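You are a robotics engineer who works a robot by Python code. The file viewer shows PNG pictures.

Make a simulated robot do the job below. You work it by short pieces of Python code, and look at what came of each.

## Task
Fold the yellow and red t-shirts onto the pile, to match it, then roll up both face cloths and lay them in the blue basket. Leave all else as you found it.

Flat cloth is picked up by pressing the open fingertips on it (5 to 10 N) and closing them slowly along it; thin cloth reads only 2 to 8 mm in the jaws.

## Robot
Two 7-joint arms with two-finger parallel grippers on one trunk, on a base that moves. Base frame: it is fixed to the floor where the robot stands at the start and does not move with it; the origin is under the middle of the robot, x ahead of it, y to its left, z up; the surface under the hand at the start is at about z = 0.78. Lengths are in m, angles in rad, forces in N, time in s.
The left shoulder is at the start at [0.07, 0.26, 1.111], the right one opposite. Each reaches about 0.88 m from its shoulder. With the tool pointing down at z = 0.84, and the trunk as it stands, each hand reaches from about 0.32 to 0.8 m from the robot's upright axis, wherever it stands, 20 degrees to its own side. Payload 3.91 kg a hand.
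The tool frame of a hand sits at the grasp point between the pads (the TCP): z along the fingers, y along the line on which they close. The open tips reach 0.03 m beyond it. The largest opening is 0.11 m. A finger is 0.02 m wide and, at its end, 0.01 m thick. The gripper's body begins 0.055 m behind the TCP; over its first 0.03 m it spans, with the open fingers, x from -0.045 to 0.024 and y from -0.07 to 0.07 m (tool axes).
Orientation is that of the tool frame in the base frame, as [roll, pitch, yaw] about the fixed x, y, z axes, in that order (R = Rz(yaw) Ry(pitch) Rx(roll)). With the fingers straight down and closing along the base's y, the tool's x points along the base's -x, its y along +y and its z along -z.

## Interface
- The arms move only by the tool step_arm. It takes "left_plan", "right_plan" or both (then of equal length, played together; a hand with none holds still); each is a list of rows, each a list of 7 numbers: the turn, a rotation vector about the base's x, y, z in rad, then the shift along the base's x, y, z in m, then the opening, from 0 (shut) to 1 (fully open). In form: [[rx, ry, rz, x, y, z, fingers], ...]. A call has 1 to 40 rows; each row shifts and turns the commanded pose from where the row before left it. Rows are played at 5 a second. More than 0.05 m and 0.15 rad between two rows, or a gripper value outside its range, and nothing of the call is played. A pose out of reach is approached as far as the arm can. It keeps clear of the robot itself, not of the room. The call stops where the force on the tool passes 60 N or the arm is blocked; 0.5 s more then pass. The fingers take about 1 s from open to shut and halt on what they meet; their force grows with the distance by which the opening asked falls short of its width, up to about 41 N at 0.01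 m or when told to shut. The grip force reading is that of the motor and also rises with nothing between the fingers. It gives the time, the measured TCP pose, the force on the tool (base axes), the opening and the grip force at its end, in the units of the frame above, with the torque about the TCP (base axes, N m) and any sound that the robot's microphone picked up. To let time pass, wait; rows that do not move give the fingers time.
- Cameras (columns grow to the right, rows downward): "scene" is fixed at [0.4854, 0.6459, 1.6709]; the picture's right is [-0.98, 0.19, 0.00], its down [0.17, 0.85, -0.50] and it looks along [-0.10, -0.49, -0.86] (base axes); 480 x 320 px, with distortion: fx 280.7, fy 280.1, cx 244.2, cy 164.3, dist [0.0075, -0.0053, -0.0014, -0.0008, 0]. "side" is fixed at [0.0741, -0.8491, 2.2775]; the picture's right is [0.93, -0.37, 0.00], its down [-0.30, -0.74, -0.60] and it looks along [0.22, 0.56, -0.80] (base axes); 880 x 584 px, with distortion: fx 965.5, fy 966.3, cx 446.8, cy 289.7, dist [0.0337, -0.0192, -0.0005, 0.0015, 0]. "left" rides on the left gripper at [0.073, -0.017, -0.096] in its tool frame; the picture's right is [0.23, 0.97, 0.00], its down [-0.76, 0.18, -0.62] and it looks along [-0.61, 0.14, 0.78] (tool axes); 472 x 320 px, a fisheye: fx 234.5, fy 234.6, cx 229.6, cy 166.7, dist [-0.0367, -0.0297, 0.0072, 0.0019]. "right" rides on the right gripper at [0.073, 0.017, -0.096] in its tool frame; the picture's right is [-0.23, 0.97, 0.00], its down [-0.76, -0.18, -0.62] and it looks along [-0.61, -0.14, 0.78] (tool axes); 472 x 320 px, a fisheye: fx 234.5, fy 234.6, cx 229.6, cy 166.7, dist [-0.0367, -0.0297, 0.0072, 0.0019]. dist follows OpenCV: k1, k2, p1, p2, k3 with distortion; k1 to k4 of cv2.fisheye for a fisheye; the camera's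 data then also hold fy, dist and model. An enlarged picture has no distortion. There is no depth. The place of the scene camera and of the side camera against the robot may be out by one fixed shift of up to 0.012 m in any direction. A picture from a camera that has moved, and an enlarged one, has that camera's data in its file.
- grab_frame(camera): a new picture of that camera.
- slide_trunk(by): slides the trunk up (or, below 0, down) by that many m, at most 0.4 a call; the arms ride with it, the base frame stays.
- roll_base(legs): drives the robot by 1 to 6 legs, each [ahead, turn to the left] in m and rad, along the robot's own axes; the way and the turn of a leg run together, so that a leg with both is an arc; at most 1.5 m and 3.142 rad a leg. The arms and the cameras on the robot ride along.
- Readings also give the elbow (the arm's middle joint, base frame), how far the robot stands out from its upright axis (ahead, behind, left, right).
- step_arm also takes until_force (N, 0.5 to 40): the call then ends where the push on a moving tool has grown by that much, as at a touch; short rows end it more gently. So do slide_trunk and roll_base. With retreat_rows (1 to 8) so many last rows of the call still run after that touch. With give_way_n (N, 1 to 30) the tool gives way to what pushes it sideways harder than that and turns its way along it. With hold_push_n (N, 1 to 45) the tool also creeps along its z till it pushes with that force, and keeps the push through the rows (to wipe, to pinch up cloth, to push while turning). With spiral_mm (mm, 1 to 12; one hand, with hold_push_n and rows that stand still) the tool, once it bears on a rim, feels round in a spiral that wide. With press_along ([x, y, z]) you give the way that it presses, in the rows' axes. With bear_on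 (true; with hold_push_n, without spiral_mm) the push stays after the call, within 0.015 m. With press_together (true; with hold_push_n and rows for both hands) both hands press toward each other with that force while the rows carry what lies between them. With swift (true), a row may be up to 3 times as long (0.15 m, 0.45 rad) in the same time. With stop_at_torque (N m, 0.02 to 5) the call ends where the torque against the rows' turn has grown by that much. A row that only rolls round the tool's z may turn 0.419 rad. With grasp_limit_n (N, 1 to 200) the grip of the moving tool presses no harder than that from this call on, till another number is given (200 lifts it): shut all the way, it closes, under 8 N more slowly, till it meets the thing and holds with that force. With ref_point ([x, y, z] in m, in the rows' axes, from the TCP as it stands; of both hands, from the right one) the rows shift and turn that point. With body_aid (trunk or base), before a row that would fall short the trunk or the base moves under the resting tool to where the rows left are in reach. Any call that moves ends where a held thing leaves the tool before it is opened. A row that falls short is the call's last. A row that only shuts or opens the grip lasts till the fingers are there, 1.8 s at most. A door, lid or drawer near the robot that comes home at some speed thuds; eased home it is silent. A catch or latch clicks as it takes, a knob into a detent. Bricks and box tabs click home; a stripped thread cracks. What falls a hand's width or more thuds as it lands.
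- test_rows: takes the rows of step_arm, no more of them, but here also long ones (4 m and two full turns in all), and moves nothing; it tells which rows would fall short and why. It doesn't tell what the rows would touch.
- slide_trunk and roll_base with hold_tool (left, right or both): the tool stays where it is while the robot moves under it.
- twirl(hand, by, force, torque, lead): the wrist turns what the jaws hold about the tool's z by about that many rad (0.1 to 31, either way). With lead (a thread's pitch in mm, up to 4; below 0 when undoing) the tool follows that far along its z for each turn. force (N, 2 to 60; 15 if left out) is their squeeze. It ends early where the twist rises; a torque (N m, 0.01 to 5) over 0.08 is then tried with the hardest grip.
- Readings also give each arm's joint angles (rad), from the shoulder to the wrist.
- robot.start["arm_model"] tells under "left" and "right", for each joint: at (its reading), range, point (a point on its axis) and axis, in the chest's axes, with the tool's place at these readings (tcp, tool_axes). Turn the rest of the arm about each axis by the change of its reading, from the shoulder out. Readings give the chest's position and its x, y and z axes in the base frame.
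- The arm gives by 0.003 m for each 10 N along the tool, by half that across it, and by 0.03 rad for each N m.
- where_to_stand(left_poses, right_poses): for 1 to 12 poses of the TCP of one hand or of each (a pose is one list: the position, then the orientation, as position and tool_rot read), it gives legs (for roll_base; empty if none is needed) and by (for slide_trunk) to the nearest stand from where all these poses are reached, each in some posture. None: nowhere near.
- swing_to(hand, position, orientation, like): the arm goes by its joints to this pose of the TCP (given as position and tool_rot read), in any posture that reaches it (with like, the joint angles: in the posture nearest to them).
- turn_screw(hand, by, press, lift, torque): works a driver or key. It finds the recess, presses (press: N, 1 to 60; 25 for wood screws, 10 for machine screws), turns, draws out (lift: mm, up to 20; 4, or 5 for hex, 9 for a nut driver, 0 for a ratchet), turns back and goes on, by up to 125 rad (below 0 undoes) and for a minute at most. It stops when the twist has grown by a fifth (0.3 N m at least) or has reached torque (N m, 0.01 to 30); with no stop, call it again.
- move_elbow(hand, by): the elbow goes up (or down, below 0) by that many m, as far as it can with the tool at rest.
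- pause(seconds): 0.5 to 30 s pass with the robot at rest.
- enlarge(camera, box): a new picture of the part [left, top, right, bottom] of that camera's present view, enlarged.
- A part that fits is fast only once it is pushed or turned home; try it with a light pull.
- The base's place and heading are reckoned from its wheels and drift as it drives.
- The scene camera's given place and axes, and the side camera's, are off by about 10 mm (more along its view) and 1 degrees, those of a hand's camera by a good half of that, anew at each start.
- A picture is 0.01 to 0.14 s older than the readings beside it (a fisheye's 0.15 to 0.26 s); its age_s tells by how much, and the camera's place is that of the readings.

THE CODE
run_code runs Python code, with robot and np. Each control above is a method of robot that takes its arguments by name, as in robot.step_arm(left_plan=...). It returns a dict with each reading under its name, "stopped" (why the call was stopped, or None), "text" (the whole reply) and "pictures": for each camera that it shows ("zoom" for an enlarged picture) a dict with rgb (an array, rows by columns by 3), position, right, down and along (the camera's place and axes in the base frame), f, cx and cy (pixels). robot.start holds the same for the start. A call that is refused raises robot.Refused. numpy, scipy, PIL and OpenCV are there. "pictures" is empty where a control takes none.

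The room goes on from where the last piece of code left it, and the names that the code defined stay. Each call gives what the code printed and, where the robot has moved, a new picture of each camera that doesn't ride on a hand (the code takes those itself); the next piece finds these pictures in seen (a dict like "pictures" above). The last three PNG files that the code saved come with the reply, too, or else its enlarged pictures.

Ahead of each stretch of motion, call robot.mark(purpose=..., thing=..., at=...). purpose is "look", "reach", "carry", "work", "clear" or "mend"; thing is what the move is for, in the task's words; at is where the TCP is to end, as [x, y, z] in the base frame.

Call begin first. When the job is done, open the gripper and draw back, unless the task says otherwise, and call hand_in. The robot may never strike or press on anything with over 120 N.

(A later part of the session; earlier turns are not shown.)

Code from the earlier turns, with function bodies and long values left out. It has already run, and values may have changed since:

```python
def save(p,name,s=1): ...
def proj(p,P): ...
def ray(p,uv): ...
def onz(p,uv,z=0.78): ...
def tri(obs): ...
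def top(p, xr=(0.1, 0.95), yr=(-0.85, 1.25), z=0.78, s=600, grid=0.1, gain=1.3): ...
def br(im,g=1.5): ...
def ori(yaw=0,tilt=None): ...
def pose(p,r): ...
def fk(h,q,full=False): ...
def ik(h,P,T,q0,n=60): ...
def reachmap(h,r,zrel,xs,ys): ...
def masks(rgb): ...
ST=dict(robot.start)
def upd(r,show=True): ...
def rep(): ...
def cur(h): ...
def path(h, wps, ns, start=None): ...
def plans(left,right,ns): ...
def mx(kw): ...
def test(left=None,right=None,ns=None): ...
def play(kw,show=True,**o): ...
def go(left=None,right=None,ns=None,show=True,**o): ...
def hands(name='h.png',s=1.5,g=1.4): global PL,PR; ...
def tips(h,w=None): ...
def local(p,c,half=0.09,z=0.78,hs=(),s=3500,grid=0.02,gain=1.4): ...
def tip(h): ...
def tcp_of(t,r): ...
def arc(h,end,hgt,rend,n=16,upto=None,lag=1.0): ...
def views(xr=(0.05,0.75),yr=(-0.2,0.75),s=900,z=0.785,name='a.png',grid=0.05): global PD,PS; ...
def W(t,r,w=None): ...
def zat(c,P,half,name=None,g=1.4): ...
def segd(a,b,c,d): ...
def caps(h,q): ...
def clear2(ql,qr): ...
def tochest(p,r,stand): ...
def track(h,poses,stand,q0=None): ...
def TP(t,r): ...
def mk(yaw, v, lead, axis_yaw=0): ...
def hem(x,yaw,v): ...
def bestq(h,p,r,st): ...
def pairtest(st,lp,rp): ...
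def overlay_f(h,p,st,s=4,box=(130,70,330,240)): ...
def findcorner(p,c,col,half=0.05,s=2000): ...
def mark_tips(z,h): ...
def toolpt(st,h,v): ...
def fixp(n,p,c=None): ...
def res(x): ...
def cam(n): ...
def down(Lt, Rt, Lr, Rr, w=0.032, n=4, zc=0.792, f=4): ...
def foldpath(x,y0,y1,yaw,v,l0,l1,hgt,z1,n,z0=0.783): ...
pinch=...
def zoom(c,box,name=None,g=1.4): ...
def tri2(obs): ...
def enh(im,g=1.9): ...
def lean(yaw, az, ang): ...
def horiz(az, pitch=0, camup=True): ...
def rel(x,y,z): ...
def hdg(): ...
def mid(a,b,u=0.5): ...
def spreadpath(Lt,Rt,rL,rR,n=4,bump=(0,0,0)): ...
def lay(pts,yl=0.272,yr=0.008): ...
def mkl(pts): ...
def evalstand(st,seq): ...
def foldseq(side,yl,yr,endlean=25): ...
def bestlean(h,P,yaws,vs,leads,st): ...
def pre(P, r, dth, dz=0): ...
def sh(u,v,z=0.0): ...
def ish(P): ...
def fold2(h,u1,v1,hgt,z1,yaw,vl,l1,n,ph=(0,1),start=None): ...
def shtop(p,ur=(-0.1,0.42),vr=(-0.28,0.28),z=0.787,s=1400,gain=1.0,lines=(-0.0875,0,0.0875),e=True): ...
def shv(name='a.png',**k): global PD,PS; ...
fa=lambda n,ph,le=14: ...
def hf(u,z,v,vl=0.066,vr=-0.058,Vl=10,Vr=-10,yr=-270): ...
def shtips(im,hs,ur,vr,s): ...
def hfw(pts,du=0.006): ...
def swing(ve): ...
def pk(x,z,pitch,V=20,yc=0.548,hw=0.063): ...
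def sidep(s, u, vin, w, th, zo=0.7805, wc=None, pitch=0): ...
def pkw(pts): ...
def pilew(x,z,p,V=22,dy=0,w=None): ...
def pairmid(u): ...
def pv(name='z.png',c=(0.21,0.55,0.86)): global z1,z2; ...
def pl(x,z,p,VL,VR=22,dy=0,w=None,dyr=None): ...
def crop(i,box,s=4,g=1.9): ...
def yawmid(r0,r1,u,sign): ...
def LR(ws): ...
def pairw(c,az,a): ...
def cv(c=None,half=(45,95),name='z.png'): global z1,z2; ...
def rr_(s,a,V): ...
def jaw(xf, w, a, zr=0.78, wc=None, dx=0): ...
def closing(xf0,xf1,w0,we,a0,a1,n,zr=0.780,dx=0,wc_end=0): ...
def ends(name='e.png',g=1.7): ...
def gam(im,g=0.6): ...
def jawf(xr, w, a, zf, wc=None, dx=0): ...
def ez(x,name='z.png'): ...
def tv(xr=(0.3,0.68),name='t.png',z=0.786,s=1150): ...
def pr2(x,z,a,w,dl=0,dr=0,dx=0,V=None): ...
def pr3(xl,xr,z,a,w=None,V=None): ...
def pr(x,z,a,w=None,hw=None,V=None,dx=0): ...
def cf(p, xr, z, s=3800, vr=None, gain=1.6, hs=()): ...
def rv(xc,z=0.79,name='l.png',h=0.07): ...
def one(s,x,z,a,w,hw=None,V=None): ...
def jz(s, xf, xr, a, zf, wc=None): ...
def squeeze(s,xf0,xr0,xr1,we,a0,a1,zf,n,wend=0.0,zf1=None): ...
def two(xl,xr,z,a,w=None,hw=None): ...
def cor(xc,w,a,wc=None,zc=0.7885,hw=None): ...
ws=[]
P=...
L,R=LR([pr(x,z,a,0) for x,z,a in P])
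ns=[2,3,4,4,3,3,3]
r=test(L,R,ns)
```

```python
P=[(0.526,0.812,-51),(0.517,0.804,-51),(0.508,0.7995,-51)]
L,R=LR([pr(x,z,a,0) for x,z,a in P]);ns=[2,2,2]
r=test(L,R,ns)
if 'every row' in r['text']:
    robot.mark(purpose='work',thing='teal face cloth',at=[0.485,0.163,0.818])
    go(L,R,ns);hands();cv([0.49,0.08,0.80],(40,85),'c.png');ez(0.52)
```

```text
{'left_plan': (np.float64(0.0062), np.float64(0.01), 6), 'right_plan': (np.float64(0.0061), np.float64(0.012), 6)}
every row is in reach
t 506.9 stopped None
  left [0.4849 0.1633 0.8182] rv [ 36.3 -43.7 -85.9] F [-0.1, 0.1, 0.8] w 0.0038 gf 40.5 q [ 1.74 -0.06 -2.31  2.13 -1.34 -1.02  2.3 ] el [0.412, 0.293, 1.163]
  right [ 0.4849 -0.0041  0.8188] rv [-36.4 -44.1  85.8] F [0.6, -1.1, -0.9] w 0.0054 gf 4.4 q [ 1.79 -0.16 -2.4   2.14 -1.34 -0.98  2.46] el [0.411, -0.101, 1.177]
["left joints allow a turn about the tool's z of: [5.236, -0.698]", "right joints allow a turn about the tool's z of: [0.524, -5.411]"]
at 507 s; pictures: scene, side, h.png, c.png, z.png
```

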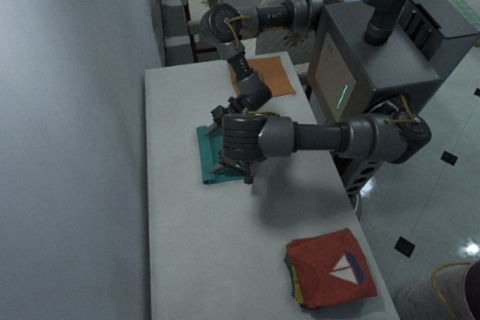

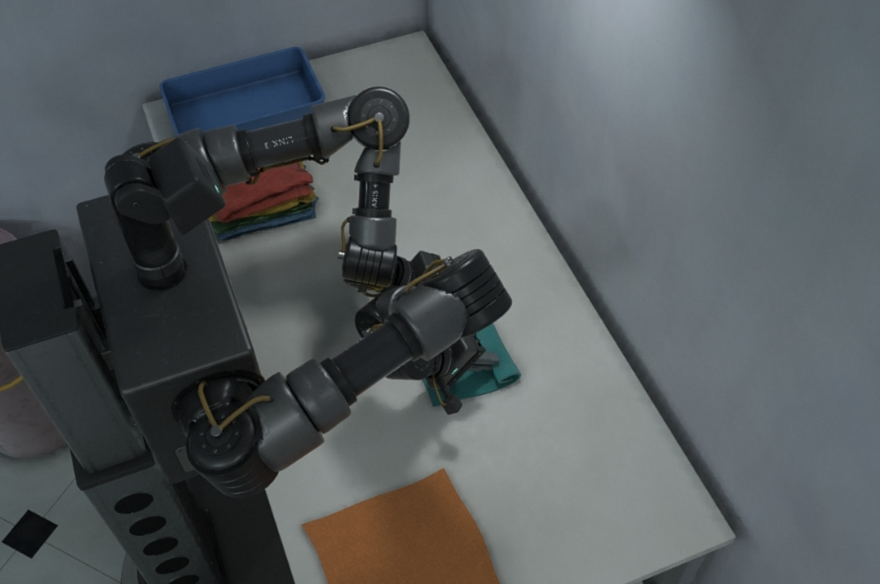

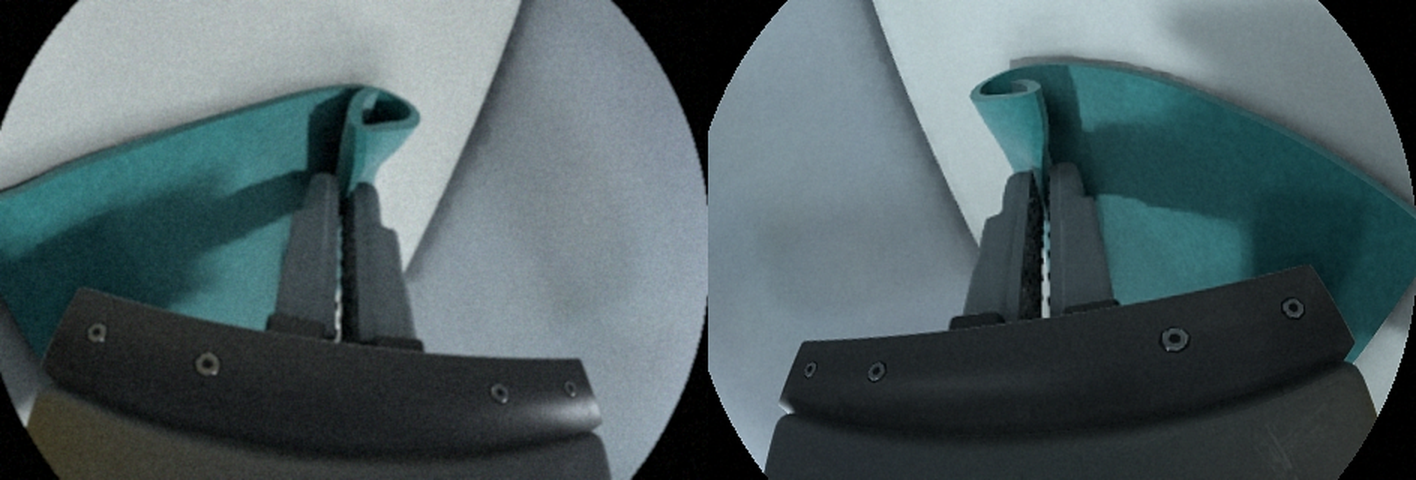

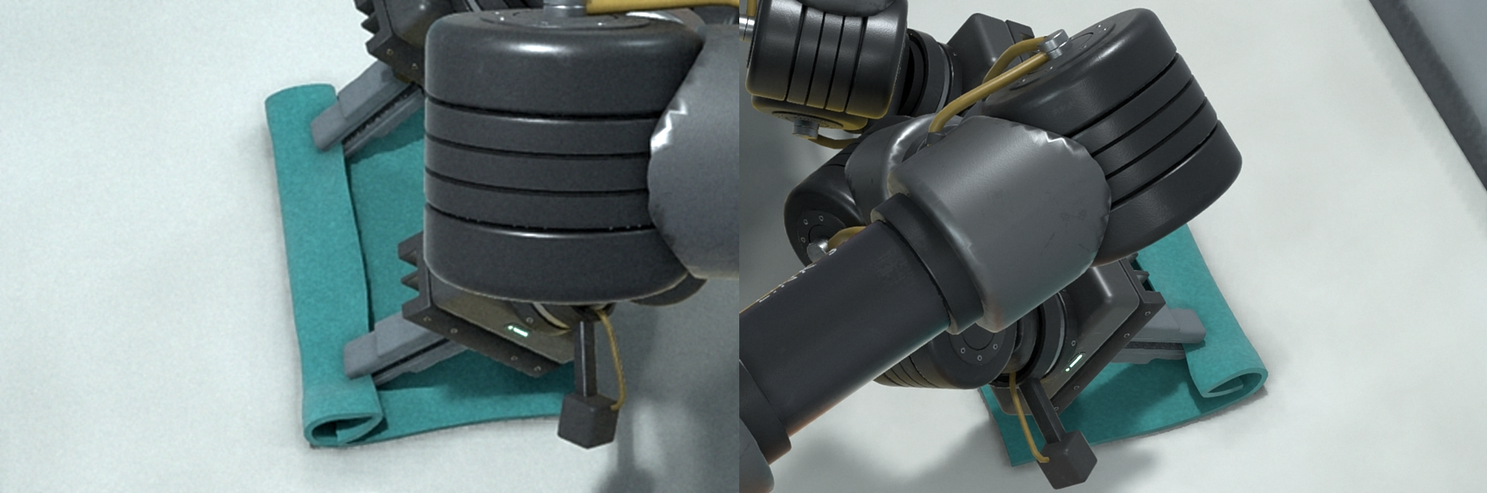

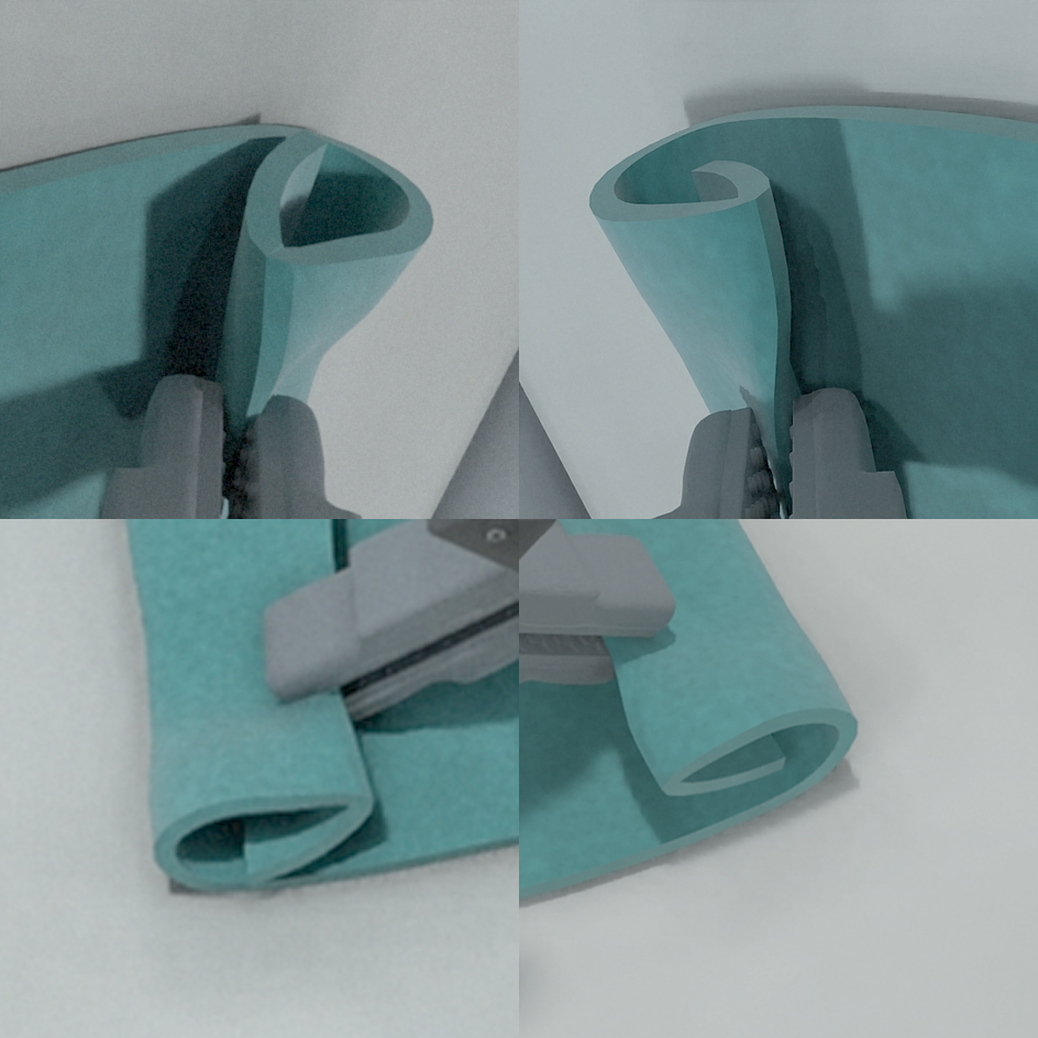

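```python
P=[(0.513,0.8065,-51,0.02),(0.499,0.8075,-50,0.02),(0.496,0.822,-40,0.024),(0.513,0.83,-12,0.028),(0.53,0.822,8,0.028)]
L,R=LR([pr(x,z,a,w,hw=0.0805) for x,z,a,w in P]);ns=[3,1,2,4,3]
r=test(L,R,ns)
if 'every row' in r['text']:
    robot.mark(purpose='reach',thing='teal face cloth',at=[0.534,0.16,0.852])
    go(L,R,ns);hands();rv(0.465,0.792,h=0.1);ez(0.515)
```

```text
{'left_plan': (np.float64(0.0137), np.float64(0.123), 13), 'right_plan': (np.float64(0.0137), np.float64(0.123), 13)}
every row is in reach
t 510.2 stopped None
  left [0.535  0.1604 0.8515] rv [ -6.3   6.5 -89.9] F [0.0, 0.6, 0.4] w 0.0277 gf 0.1 q [ 1.83  0.03 -2.16  1.31 -1.11  0.54  1.26] el [0.407, 0.323, 1.202]
  right [0.5352 0.     0.8509] rv [ 6.4  6.5 89.8] F [0.3, -0.9, 0.2] w 0.0274 gf 0.0 q [ 1.83  0.04 -2.15  1.33 -1.11  0.52  1.31] el [0.417, -0.171, 1.202]
["left joints allow a turn about the tool's z of: [4.538, -1.92]", "right joints allow a turn about the tool's z of: [1.745, -4.538]"]
at 510 s; pictures: scene, side, h.png, l.png, z.png
```

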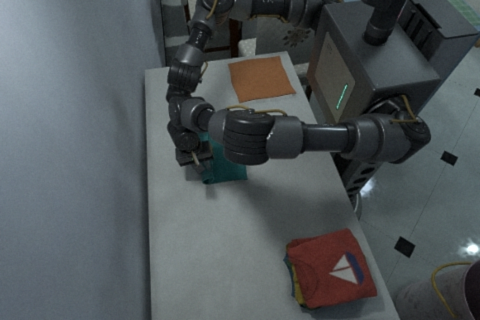

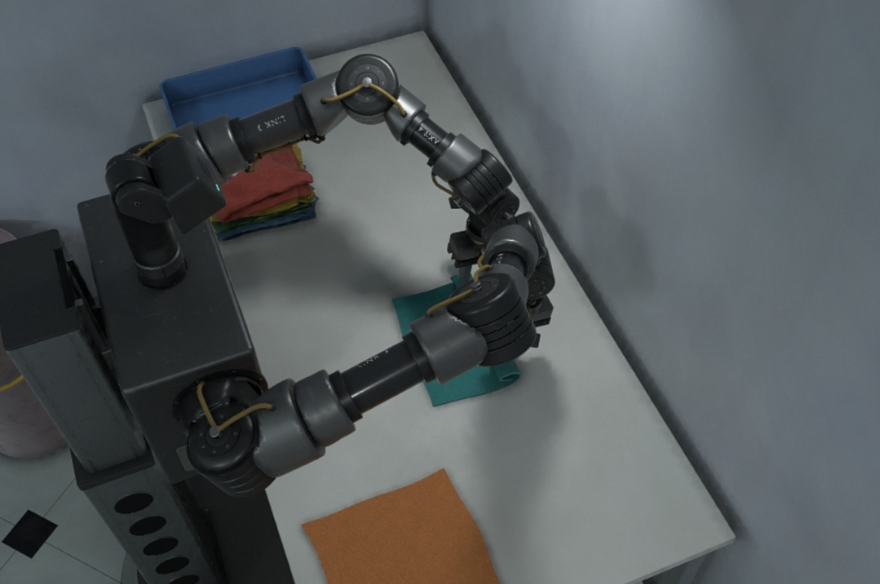

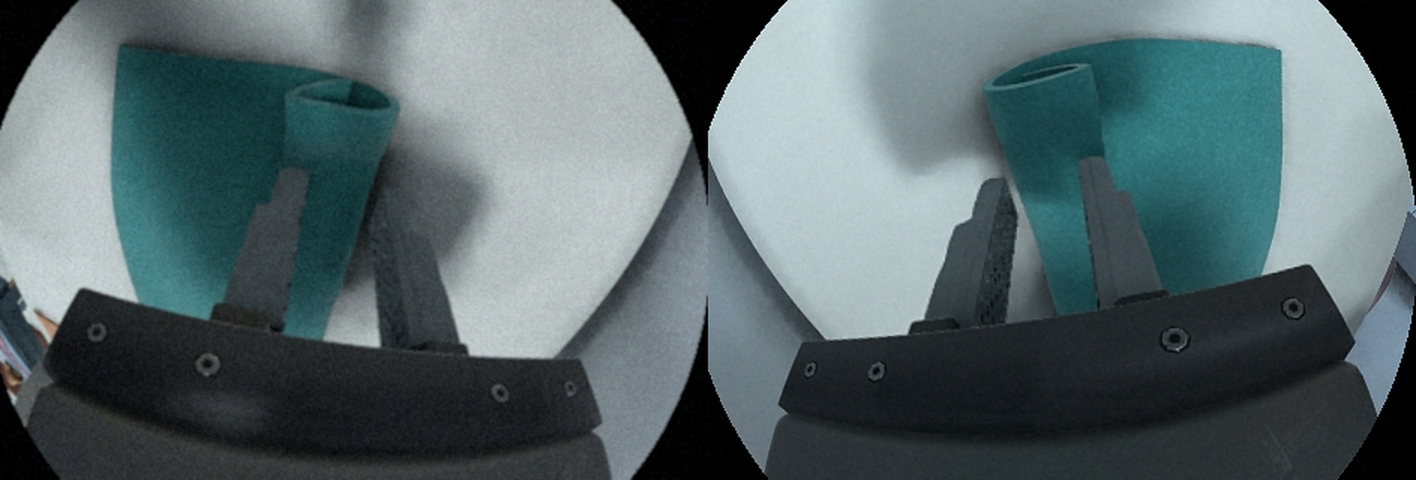

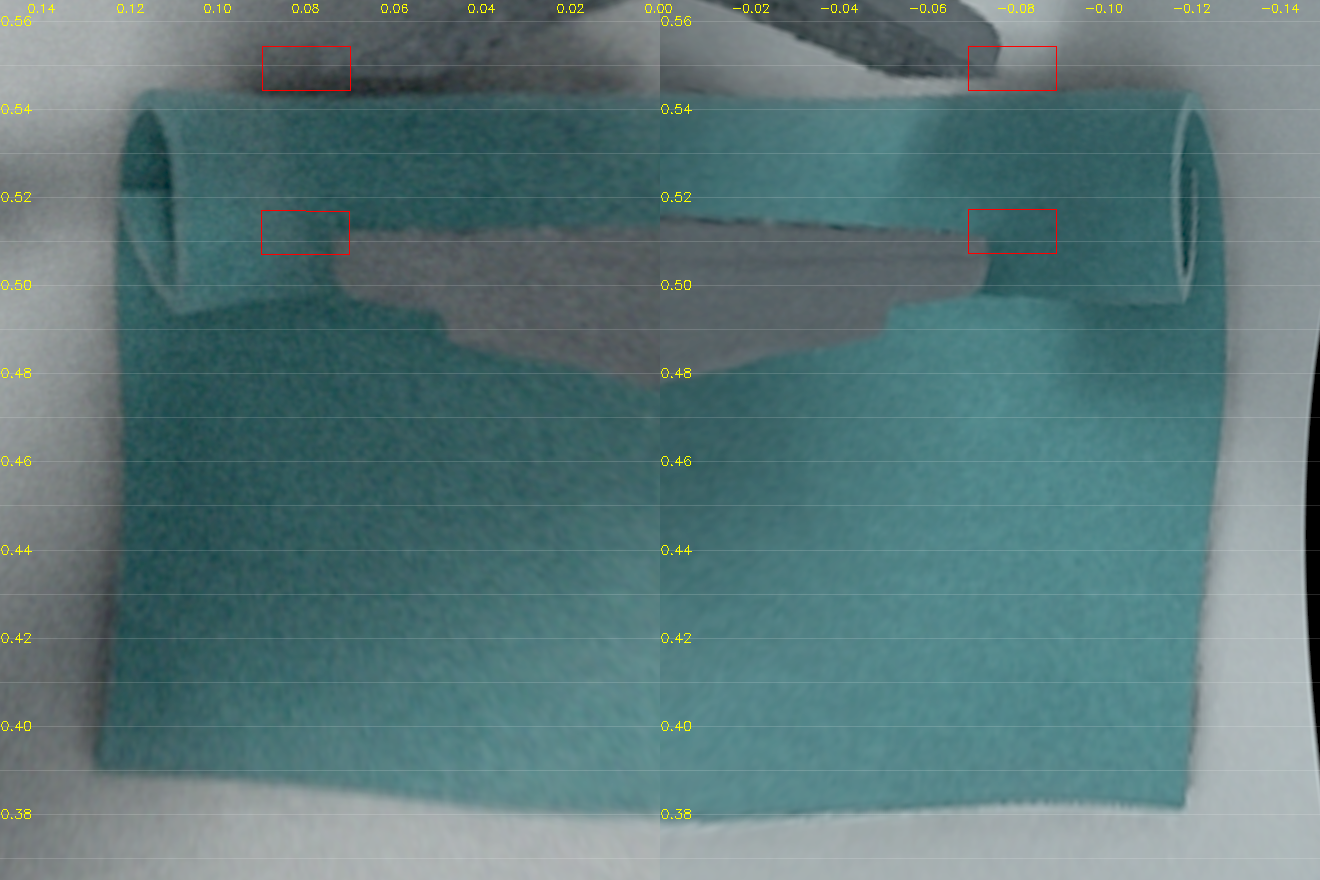

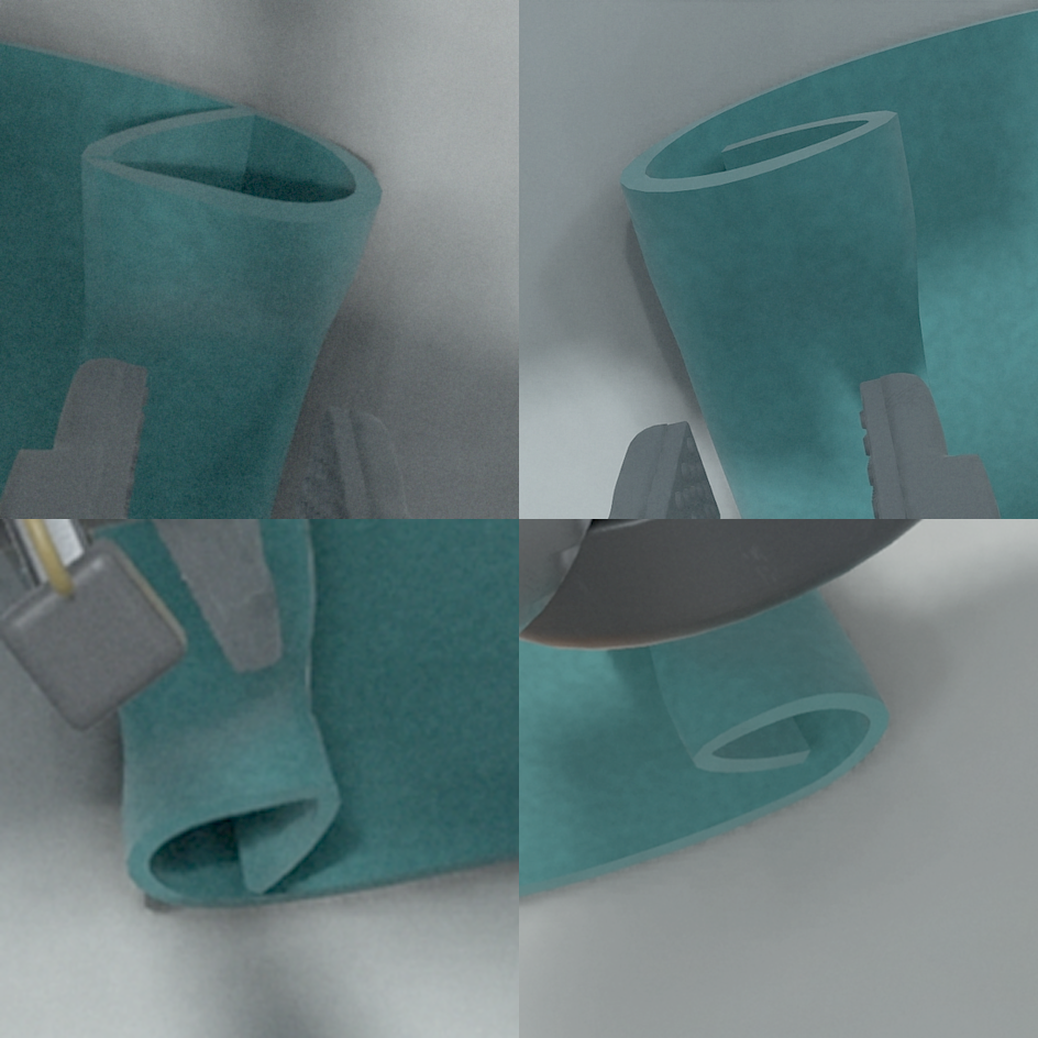

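```python
HW=0.08
def scoop(s,xf,xr,a=12,zf=0.788,n=7,we=0.006):
    return [jz(s,xf,xr+0.002,a,zf+0.016),jz(s,xf,xr,a,zf)]+squeeze(s,xf,xr,xf+we+0.001,we,a,a,zf,n)
Lw=scoop(1,0.519,0.547);Rw=scoop(-1,0.519,0.547)
ns=[2,3]+[1]*7
r=test(Lw,Rw,ns)
if 'every row' in r['text']:
    robot.mark(purpose='work',thing='teal face cloth',at=[0.529,0.16,0.817])
    go(Lw,Rw,ns);hands();rv(0.51,0.792);ez(0.515)
```

```text
{'left_plan': (np.float64(0.0126), np.float64(0.034), 12), 'right_plan': (np.float64(0.0122), np.float64(0.033), 12)}
every row is in reach
t 513.5 stopped stopped in row 10 (right hand): the held thing left the tool; the commanded pose is now the measured one
  left [0.5308 0.1593 0.8182] rv [ -9.6   9.4 -89.5] F [0.7, 0.2, 2.5] w 0.0088 gf 3.6 q [ 1.78 -0.01 -2.22  1.22 -1.08  0.61  1.23] el [0.411, 0.309, 1.177]
  right [5.299e-01 2.000e-04 8.182e-01] rv [ 9.7  9.3 89.9] F [0.2, 0.6, 2.4] w 0.0077 gf 2.5 q [ 1.77  0.01 -2.2   1.26 -1.08  0.58  1.27] el [0.421, -0.16, 1.177]
STOP: stopped in row 10 (right hand): the held thing left the tool; the commanded pose is now the measured one
["left joints allow a turn about the tool's z of: [4.363, -1.92]", "right joints allow a turn about the tool's z of: [1.92, -4.538]", 'stopped in row 10 (right hand): the held thing left the tool; the commanded pose is now the measured one']
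at 514 s; pictures: scene, side, h.png, l.png, z.png
```

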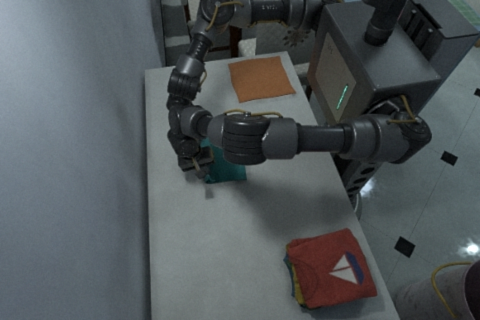

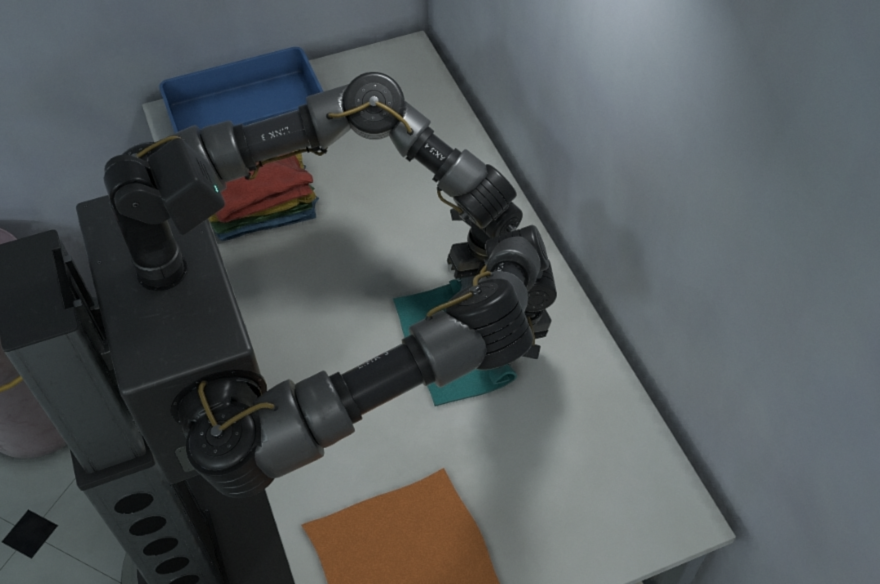

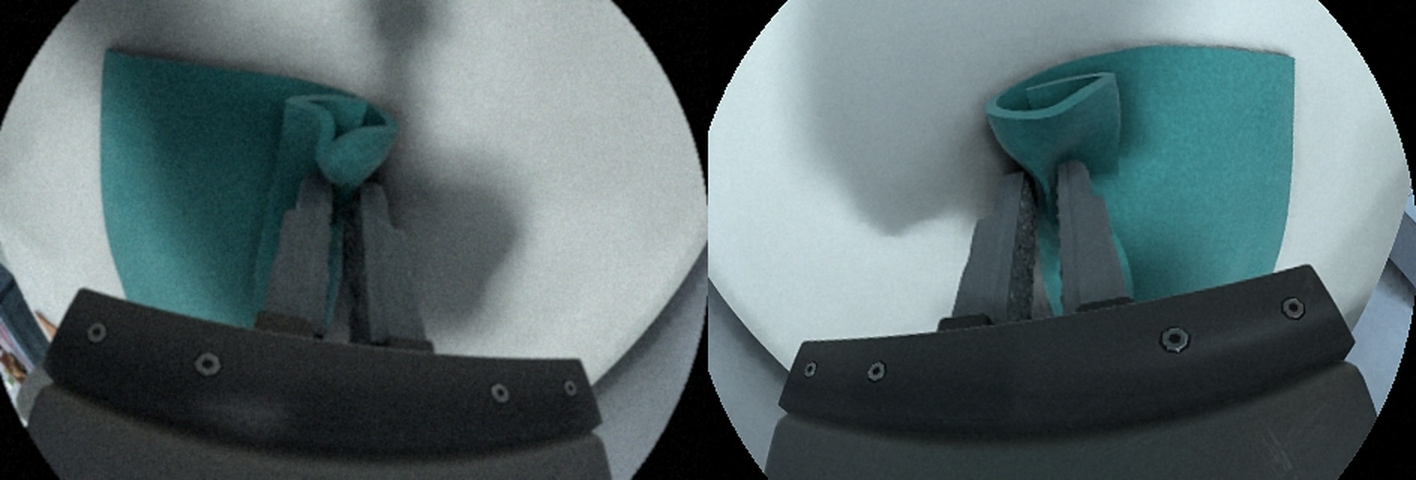

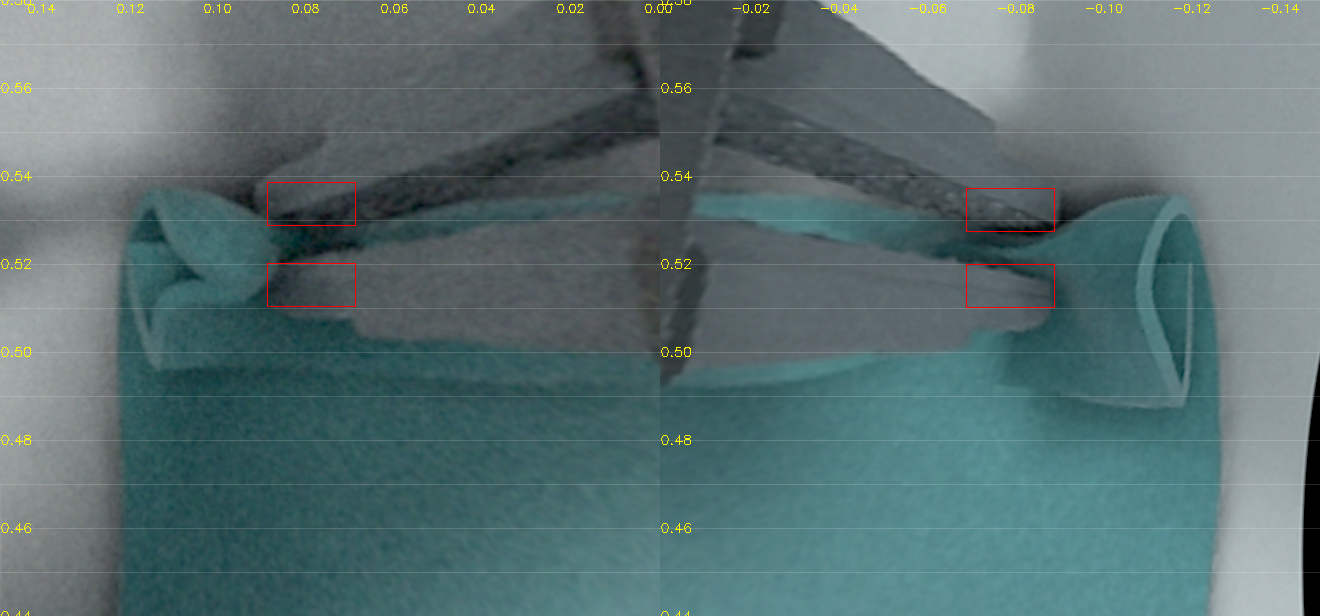

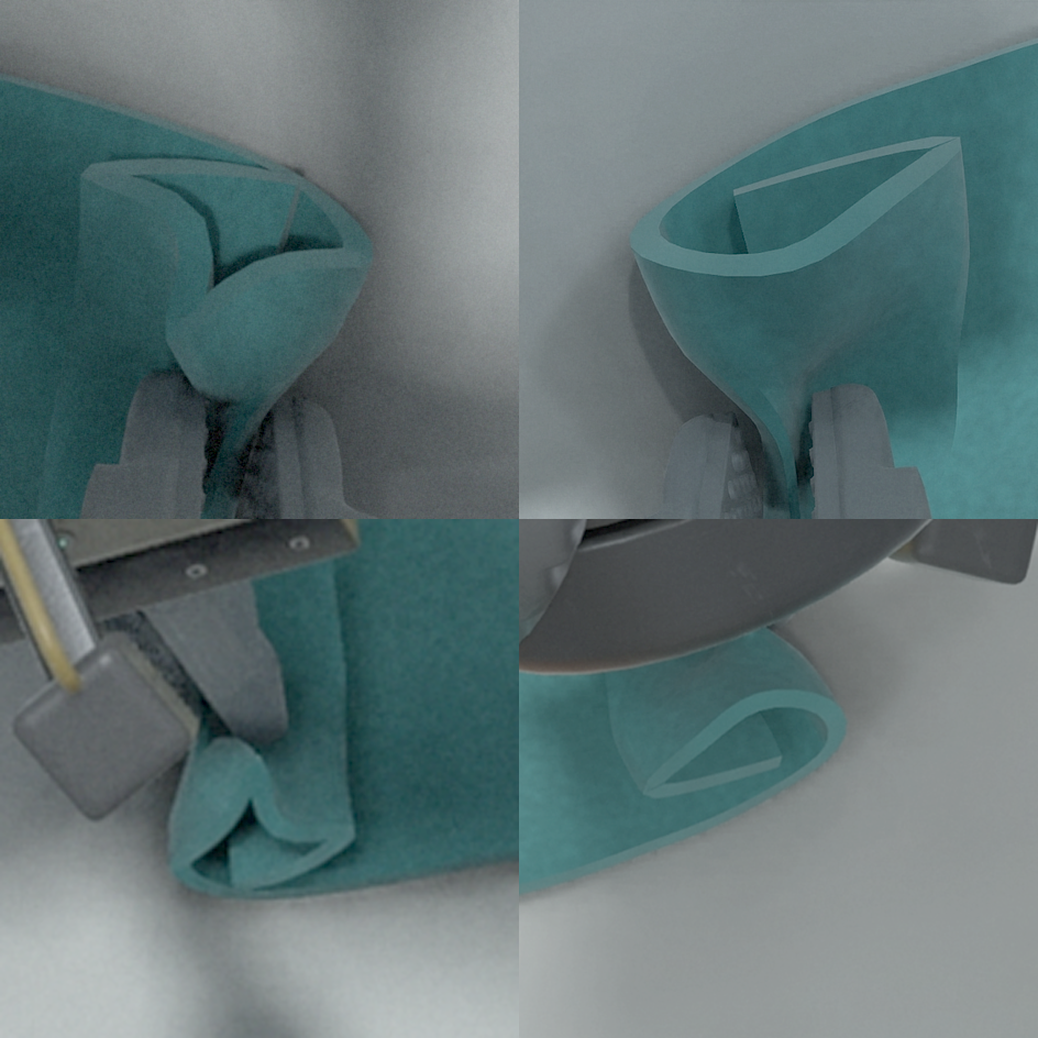

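```python
P=[(0.5235,0.789,12),(0.521,0.803,13),(0.511,0.814,12),(0.497,0.817,4)]
L,R=LR([pr(x,z,a,0) for x,z,a in P]);ns=[2,2,2,2]
r=test(L,R,ns)
if 'every row' in r['text']:
    robot.mark(purpose='work',thing='teal face cloth',at=[0.499,0.16,0.847])
    go(L,R,ns);hands();ez(0.50)
```

```text
{'left_plan': (np.float64(0.0102), np.float64(0.07), 8), 'right_plan': (np.float64(0.0102), np.float64(0.07), 8)}
every row is in reach
t 515.8 stopped None
  left [0.4993 0.1603 0.846 ] rv [ -3.    3.  -89.8] F [0.1, -0.4, 0.2] w 0.0043 gf 27.3 q [ 1.85  0.1  -2.1   1.57 -1.08  0.34  1.44] el [0.405, 0.352, 1.208]
  right [5.001e-01 3.000e-04 8.461e-01] rv [ 3.3  3.4 89.8] F [0.1, 1.2, -0.2] w 0.004 gf 41.2 q [ 1.85  0.11 -2.09  1.58 -1.09  0.35  1.48] el [0.416, -0.196, 1.207]
["left joints allow a turn about the tool's z of: [4.538, -1.571]", "right joints allow a turn about the tool's z of: [1.571, -4.712]"]
at 516 s; pictures: scene, side, h.png, z.png
```

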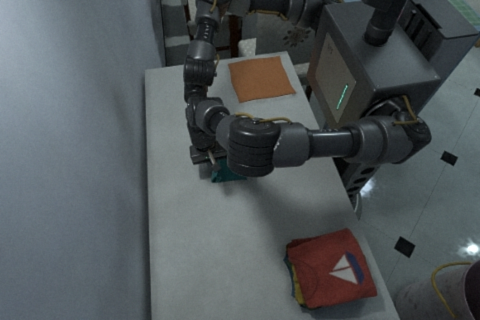

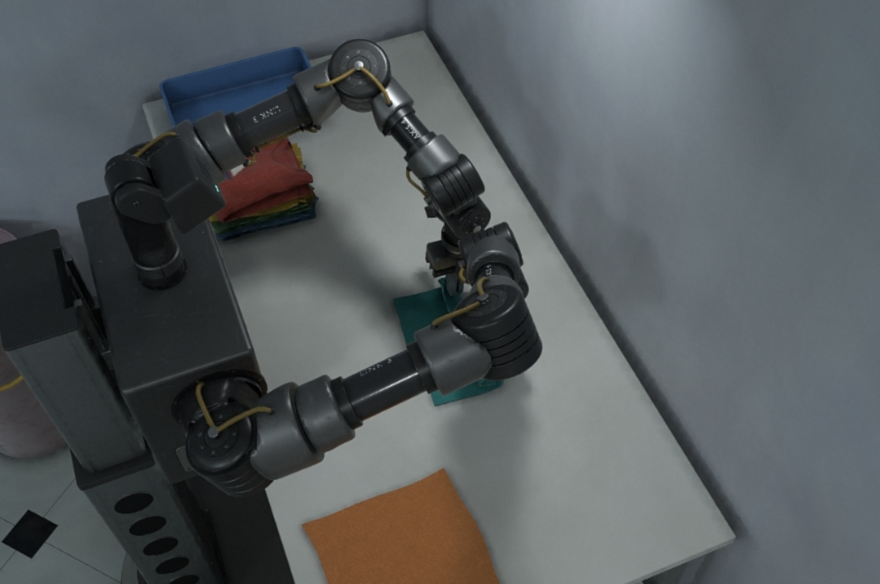

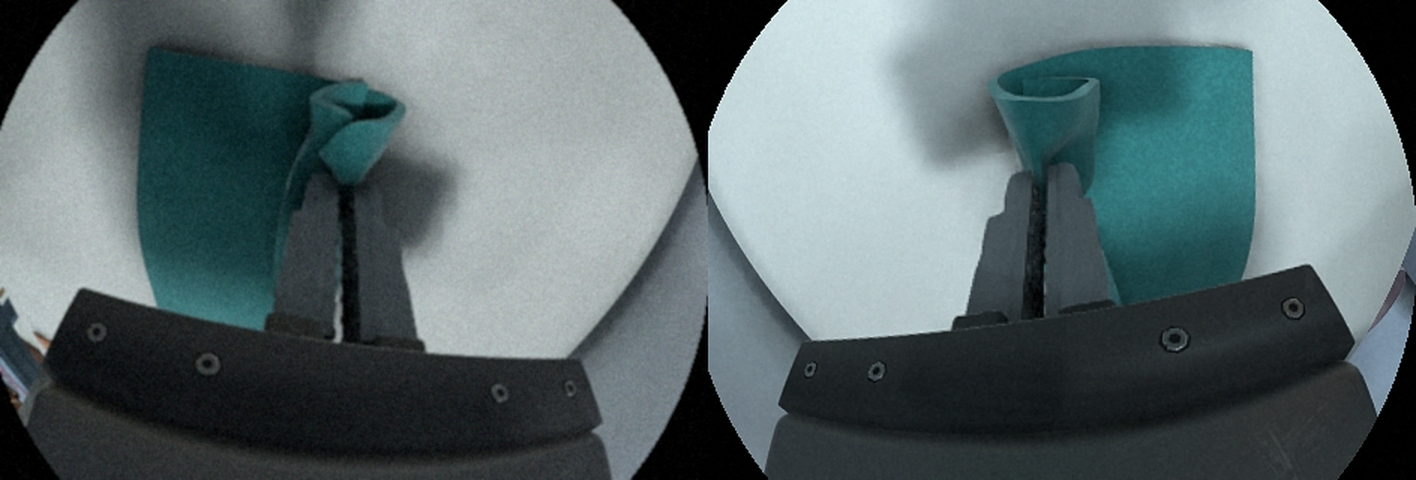

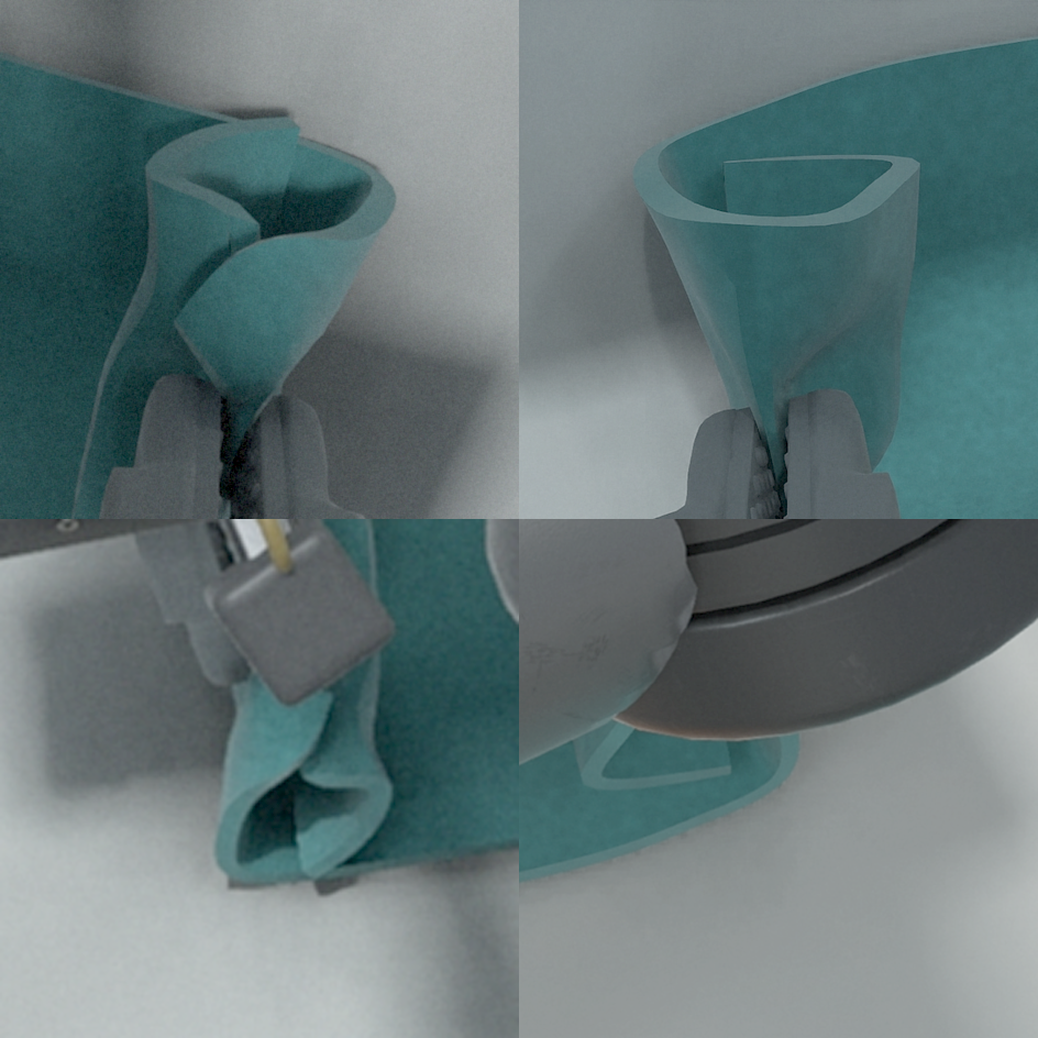

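```python
P=[(0.496,0.821,-18),(0.493,0.821,-36),(0.488,0.818,-51)]
L,R=LR([pr(x,z,a,0) for x,z,a in P]);ns=[3,3,2]
r=test(L,R,ns)
if 'every row' in r['text']:
    robot.mark(purpose='work',thing='teal face cloth',at=[0.465,0.162,0.837])
    go(L,R,ns);hands();cv([0.47,0.08,0.80],(40,85),'c.png');ez(0.49)
```

```text
{'left_plan': (np.float64(0.0076), np.float64(0.131), 8), 'right_plan': (np.float64(0.0076), np.float64(0.131), 8)}
every row is in reach
t 518.4 stopped None
  left [0.4658 0.1628 0.8376] rv [ 35.3 -42.4 -86.2] F [-0.1, -0.8, 0.4] w 0.0043 gf 27.0 q [ 1.83 -0.15 -2.35  2.23 -1.36 -0.95  2.48] el [0.402, 0.261, 1.195]
  right [ 0.4644 -0.0027  0.8367] rv [-36.5 -43.9  85.8] F [0.6, 0.2, -1.2] w 0.004 gf 41.6 q [ 1.86 -0.28 -2.44  2.23 -1.4  -0.92  2.7 ] el [0.394, -0.058, 1.199]
["left joints allow a turn about the tool's z of: [2.618, -0.524]", "right joints allow a turn about the tool's z of: [0.175, -5.585]"]
at 518 s; pictures: scene, side, h.png, c.png, z.png
```

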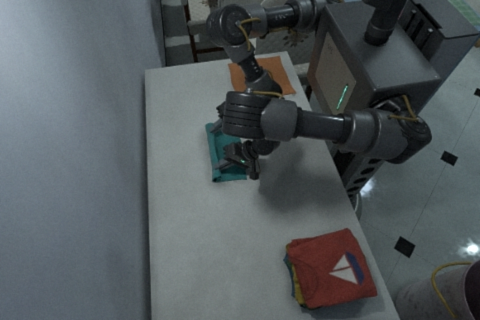

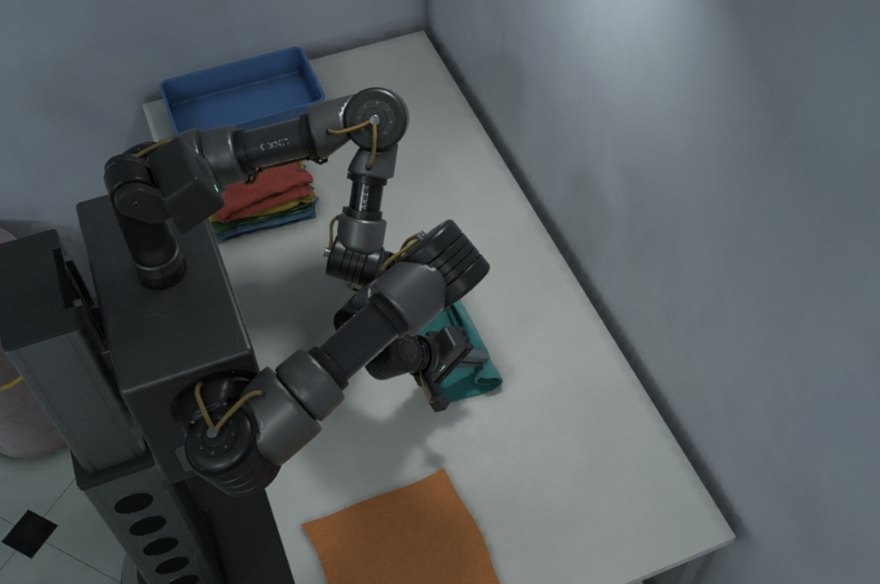

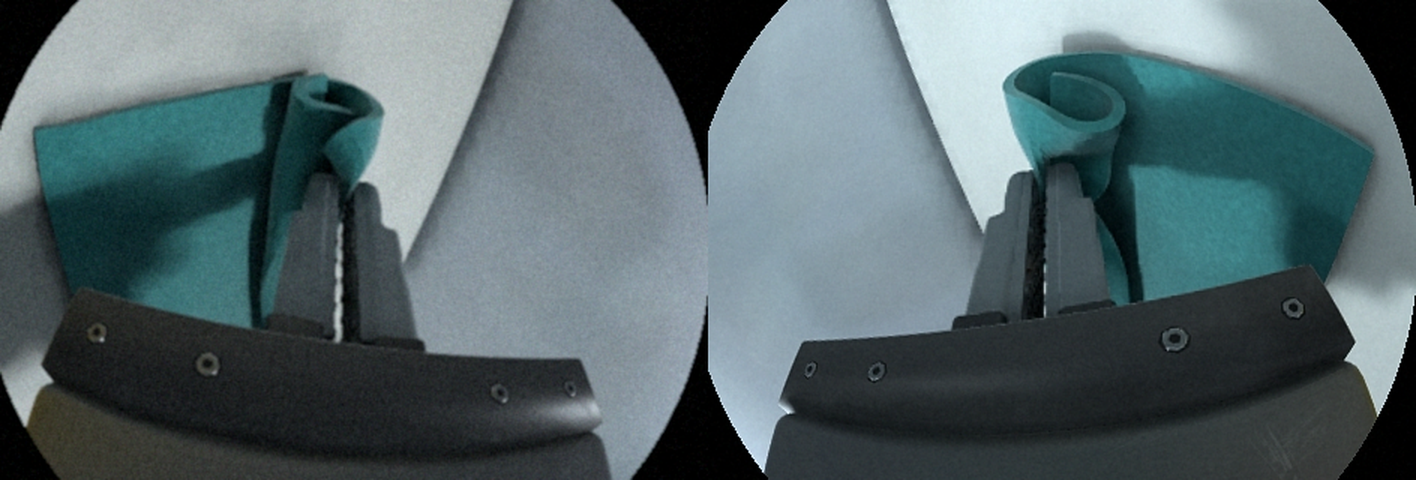

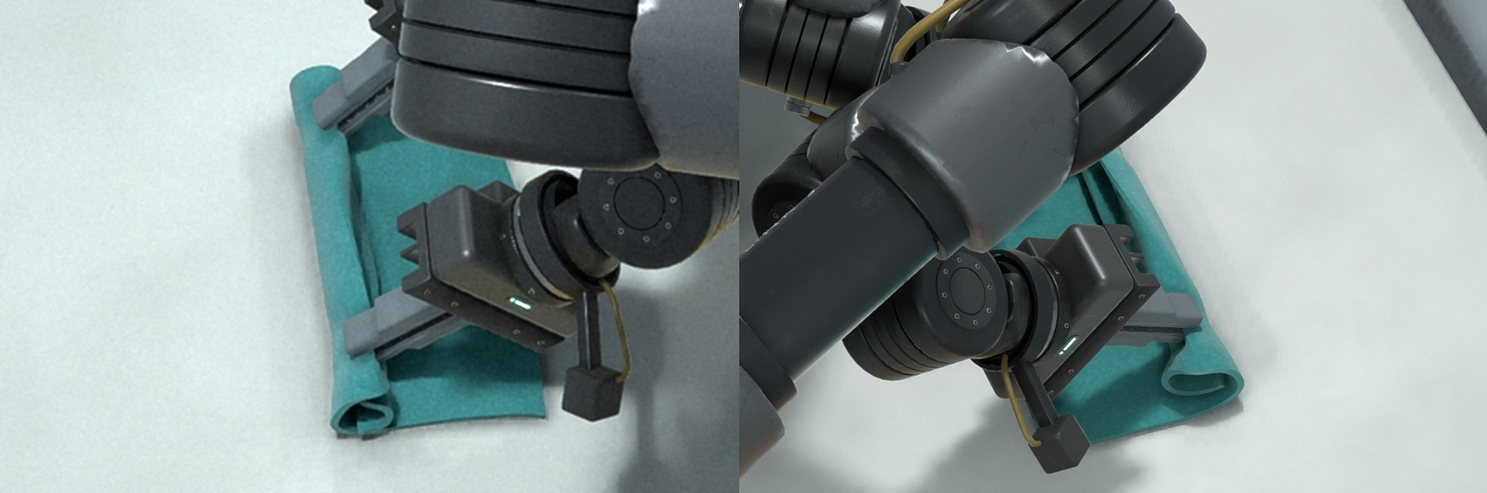

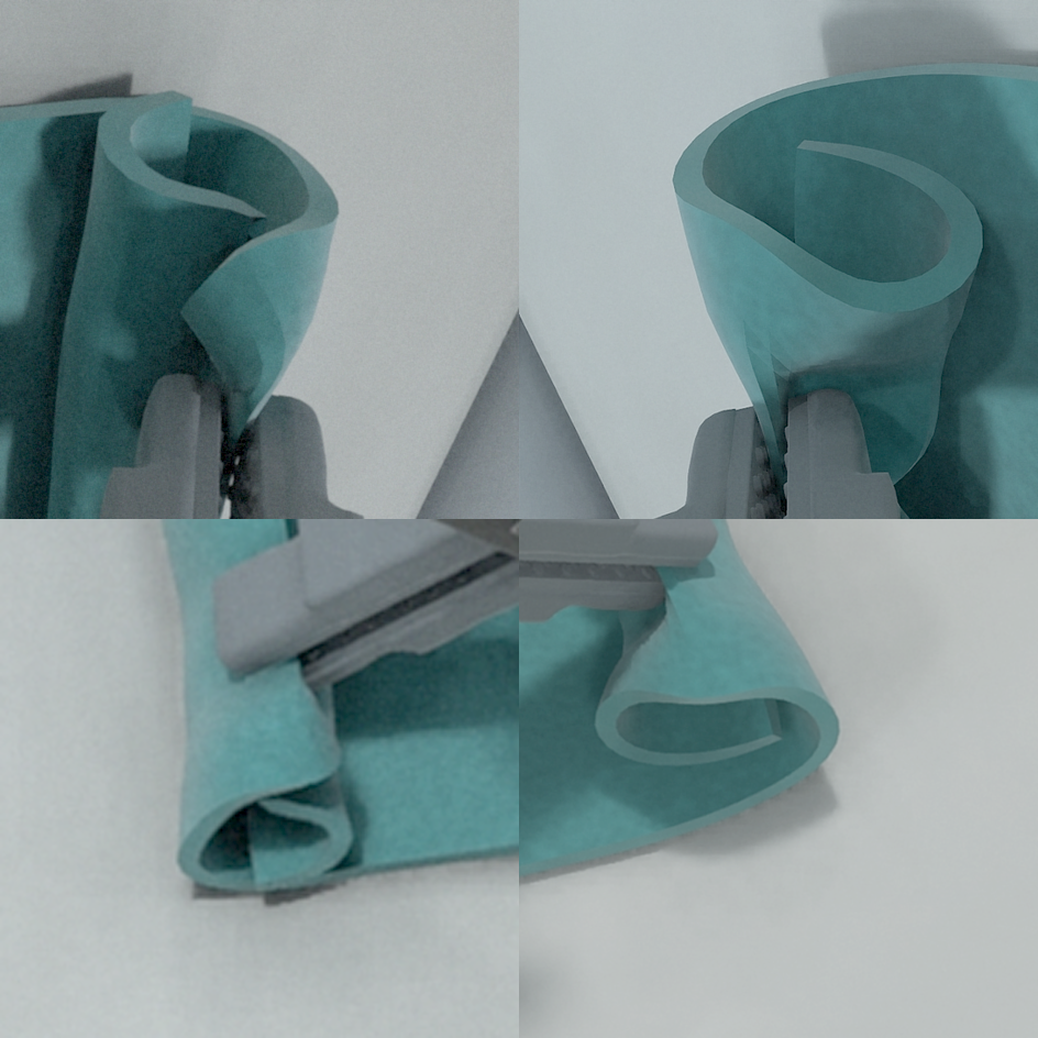

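```python
P=[(0.484,0.812,-50),(0.471,0.812,-48),(0.459,0.809,-47)]
L,R=LR([pr(x,z,a,0) for x,z,a in P]);ns=[2,2,2]
r=test(L,R,ns)
if 'every row' in r['text']:
    robot.mark(purpose='work',thing='teal face cloth',at=[0.437,0.162,0.829])
    go(L,R,ns);hands();cv([0.46,0.08,0.80],(40,85),'c.png');ez(0.47)
```

```text
{'left_plan': (np.float64(0.0068), np.float64(0.017), 6), 'right_plan': (np.float64(0.007), np.float64(0.017), 6)}
left hand would fall short: row 1, 2 (row 1: the arm would meet the other arm; short by 0.004 m and 0.0 rad; another posture of the arm reaches the last pose; with body_aid the robot looks for a place from which the rows are in reach)
at 518 s; pictures: scene, side
```

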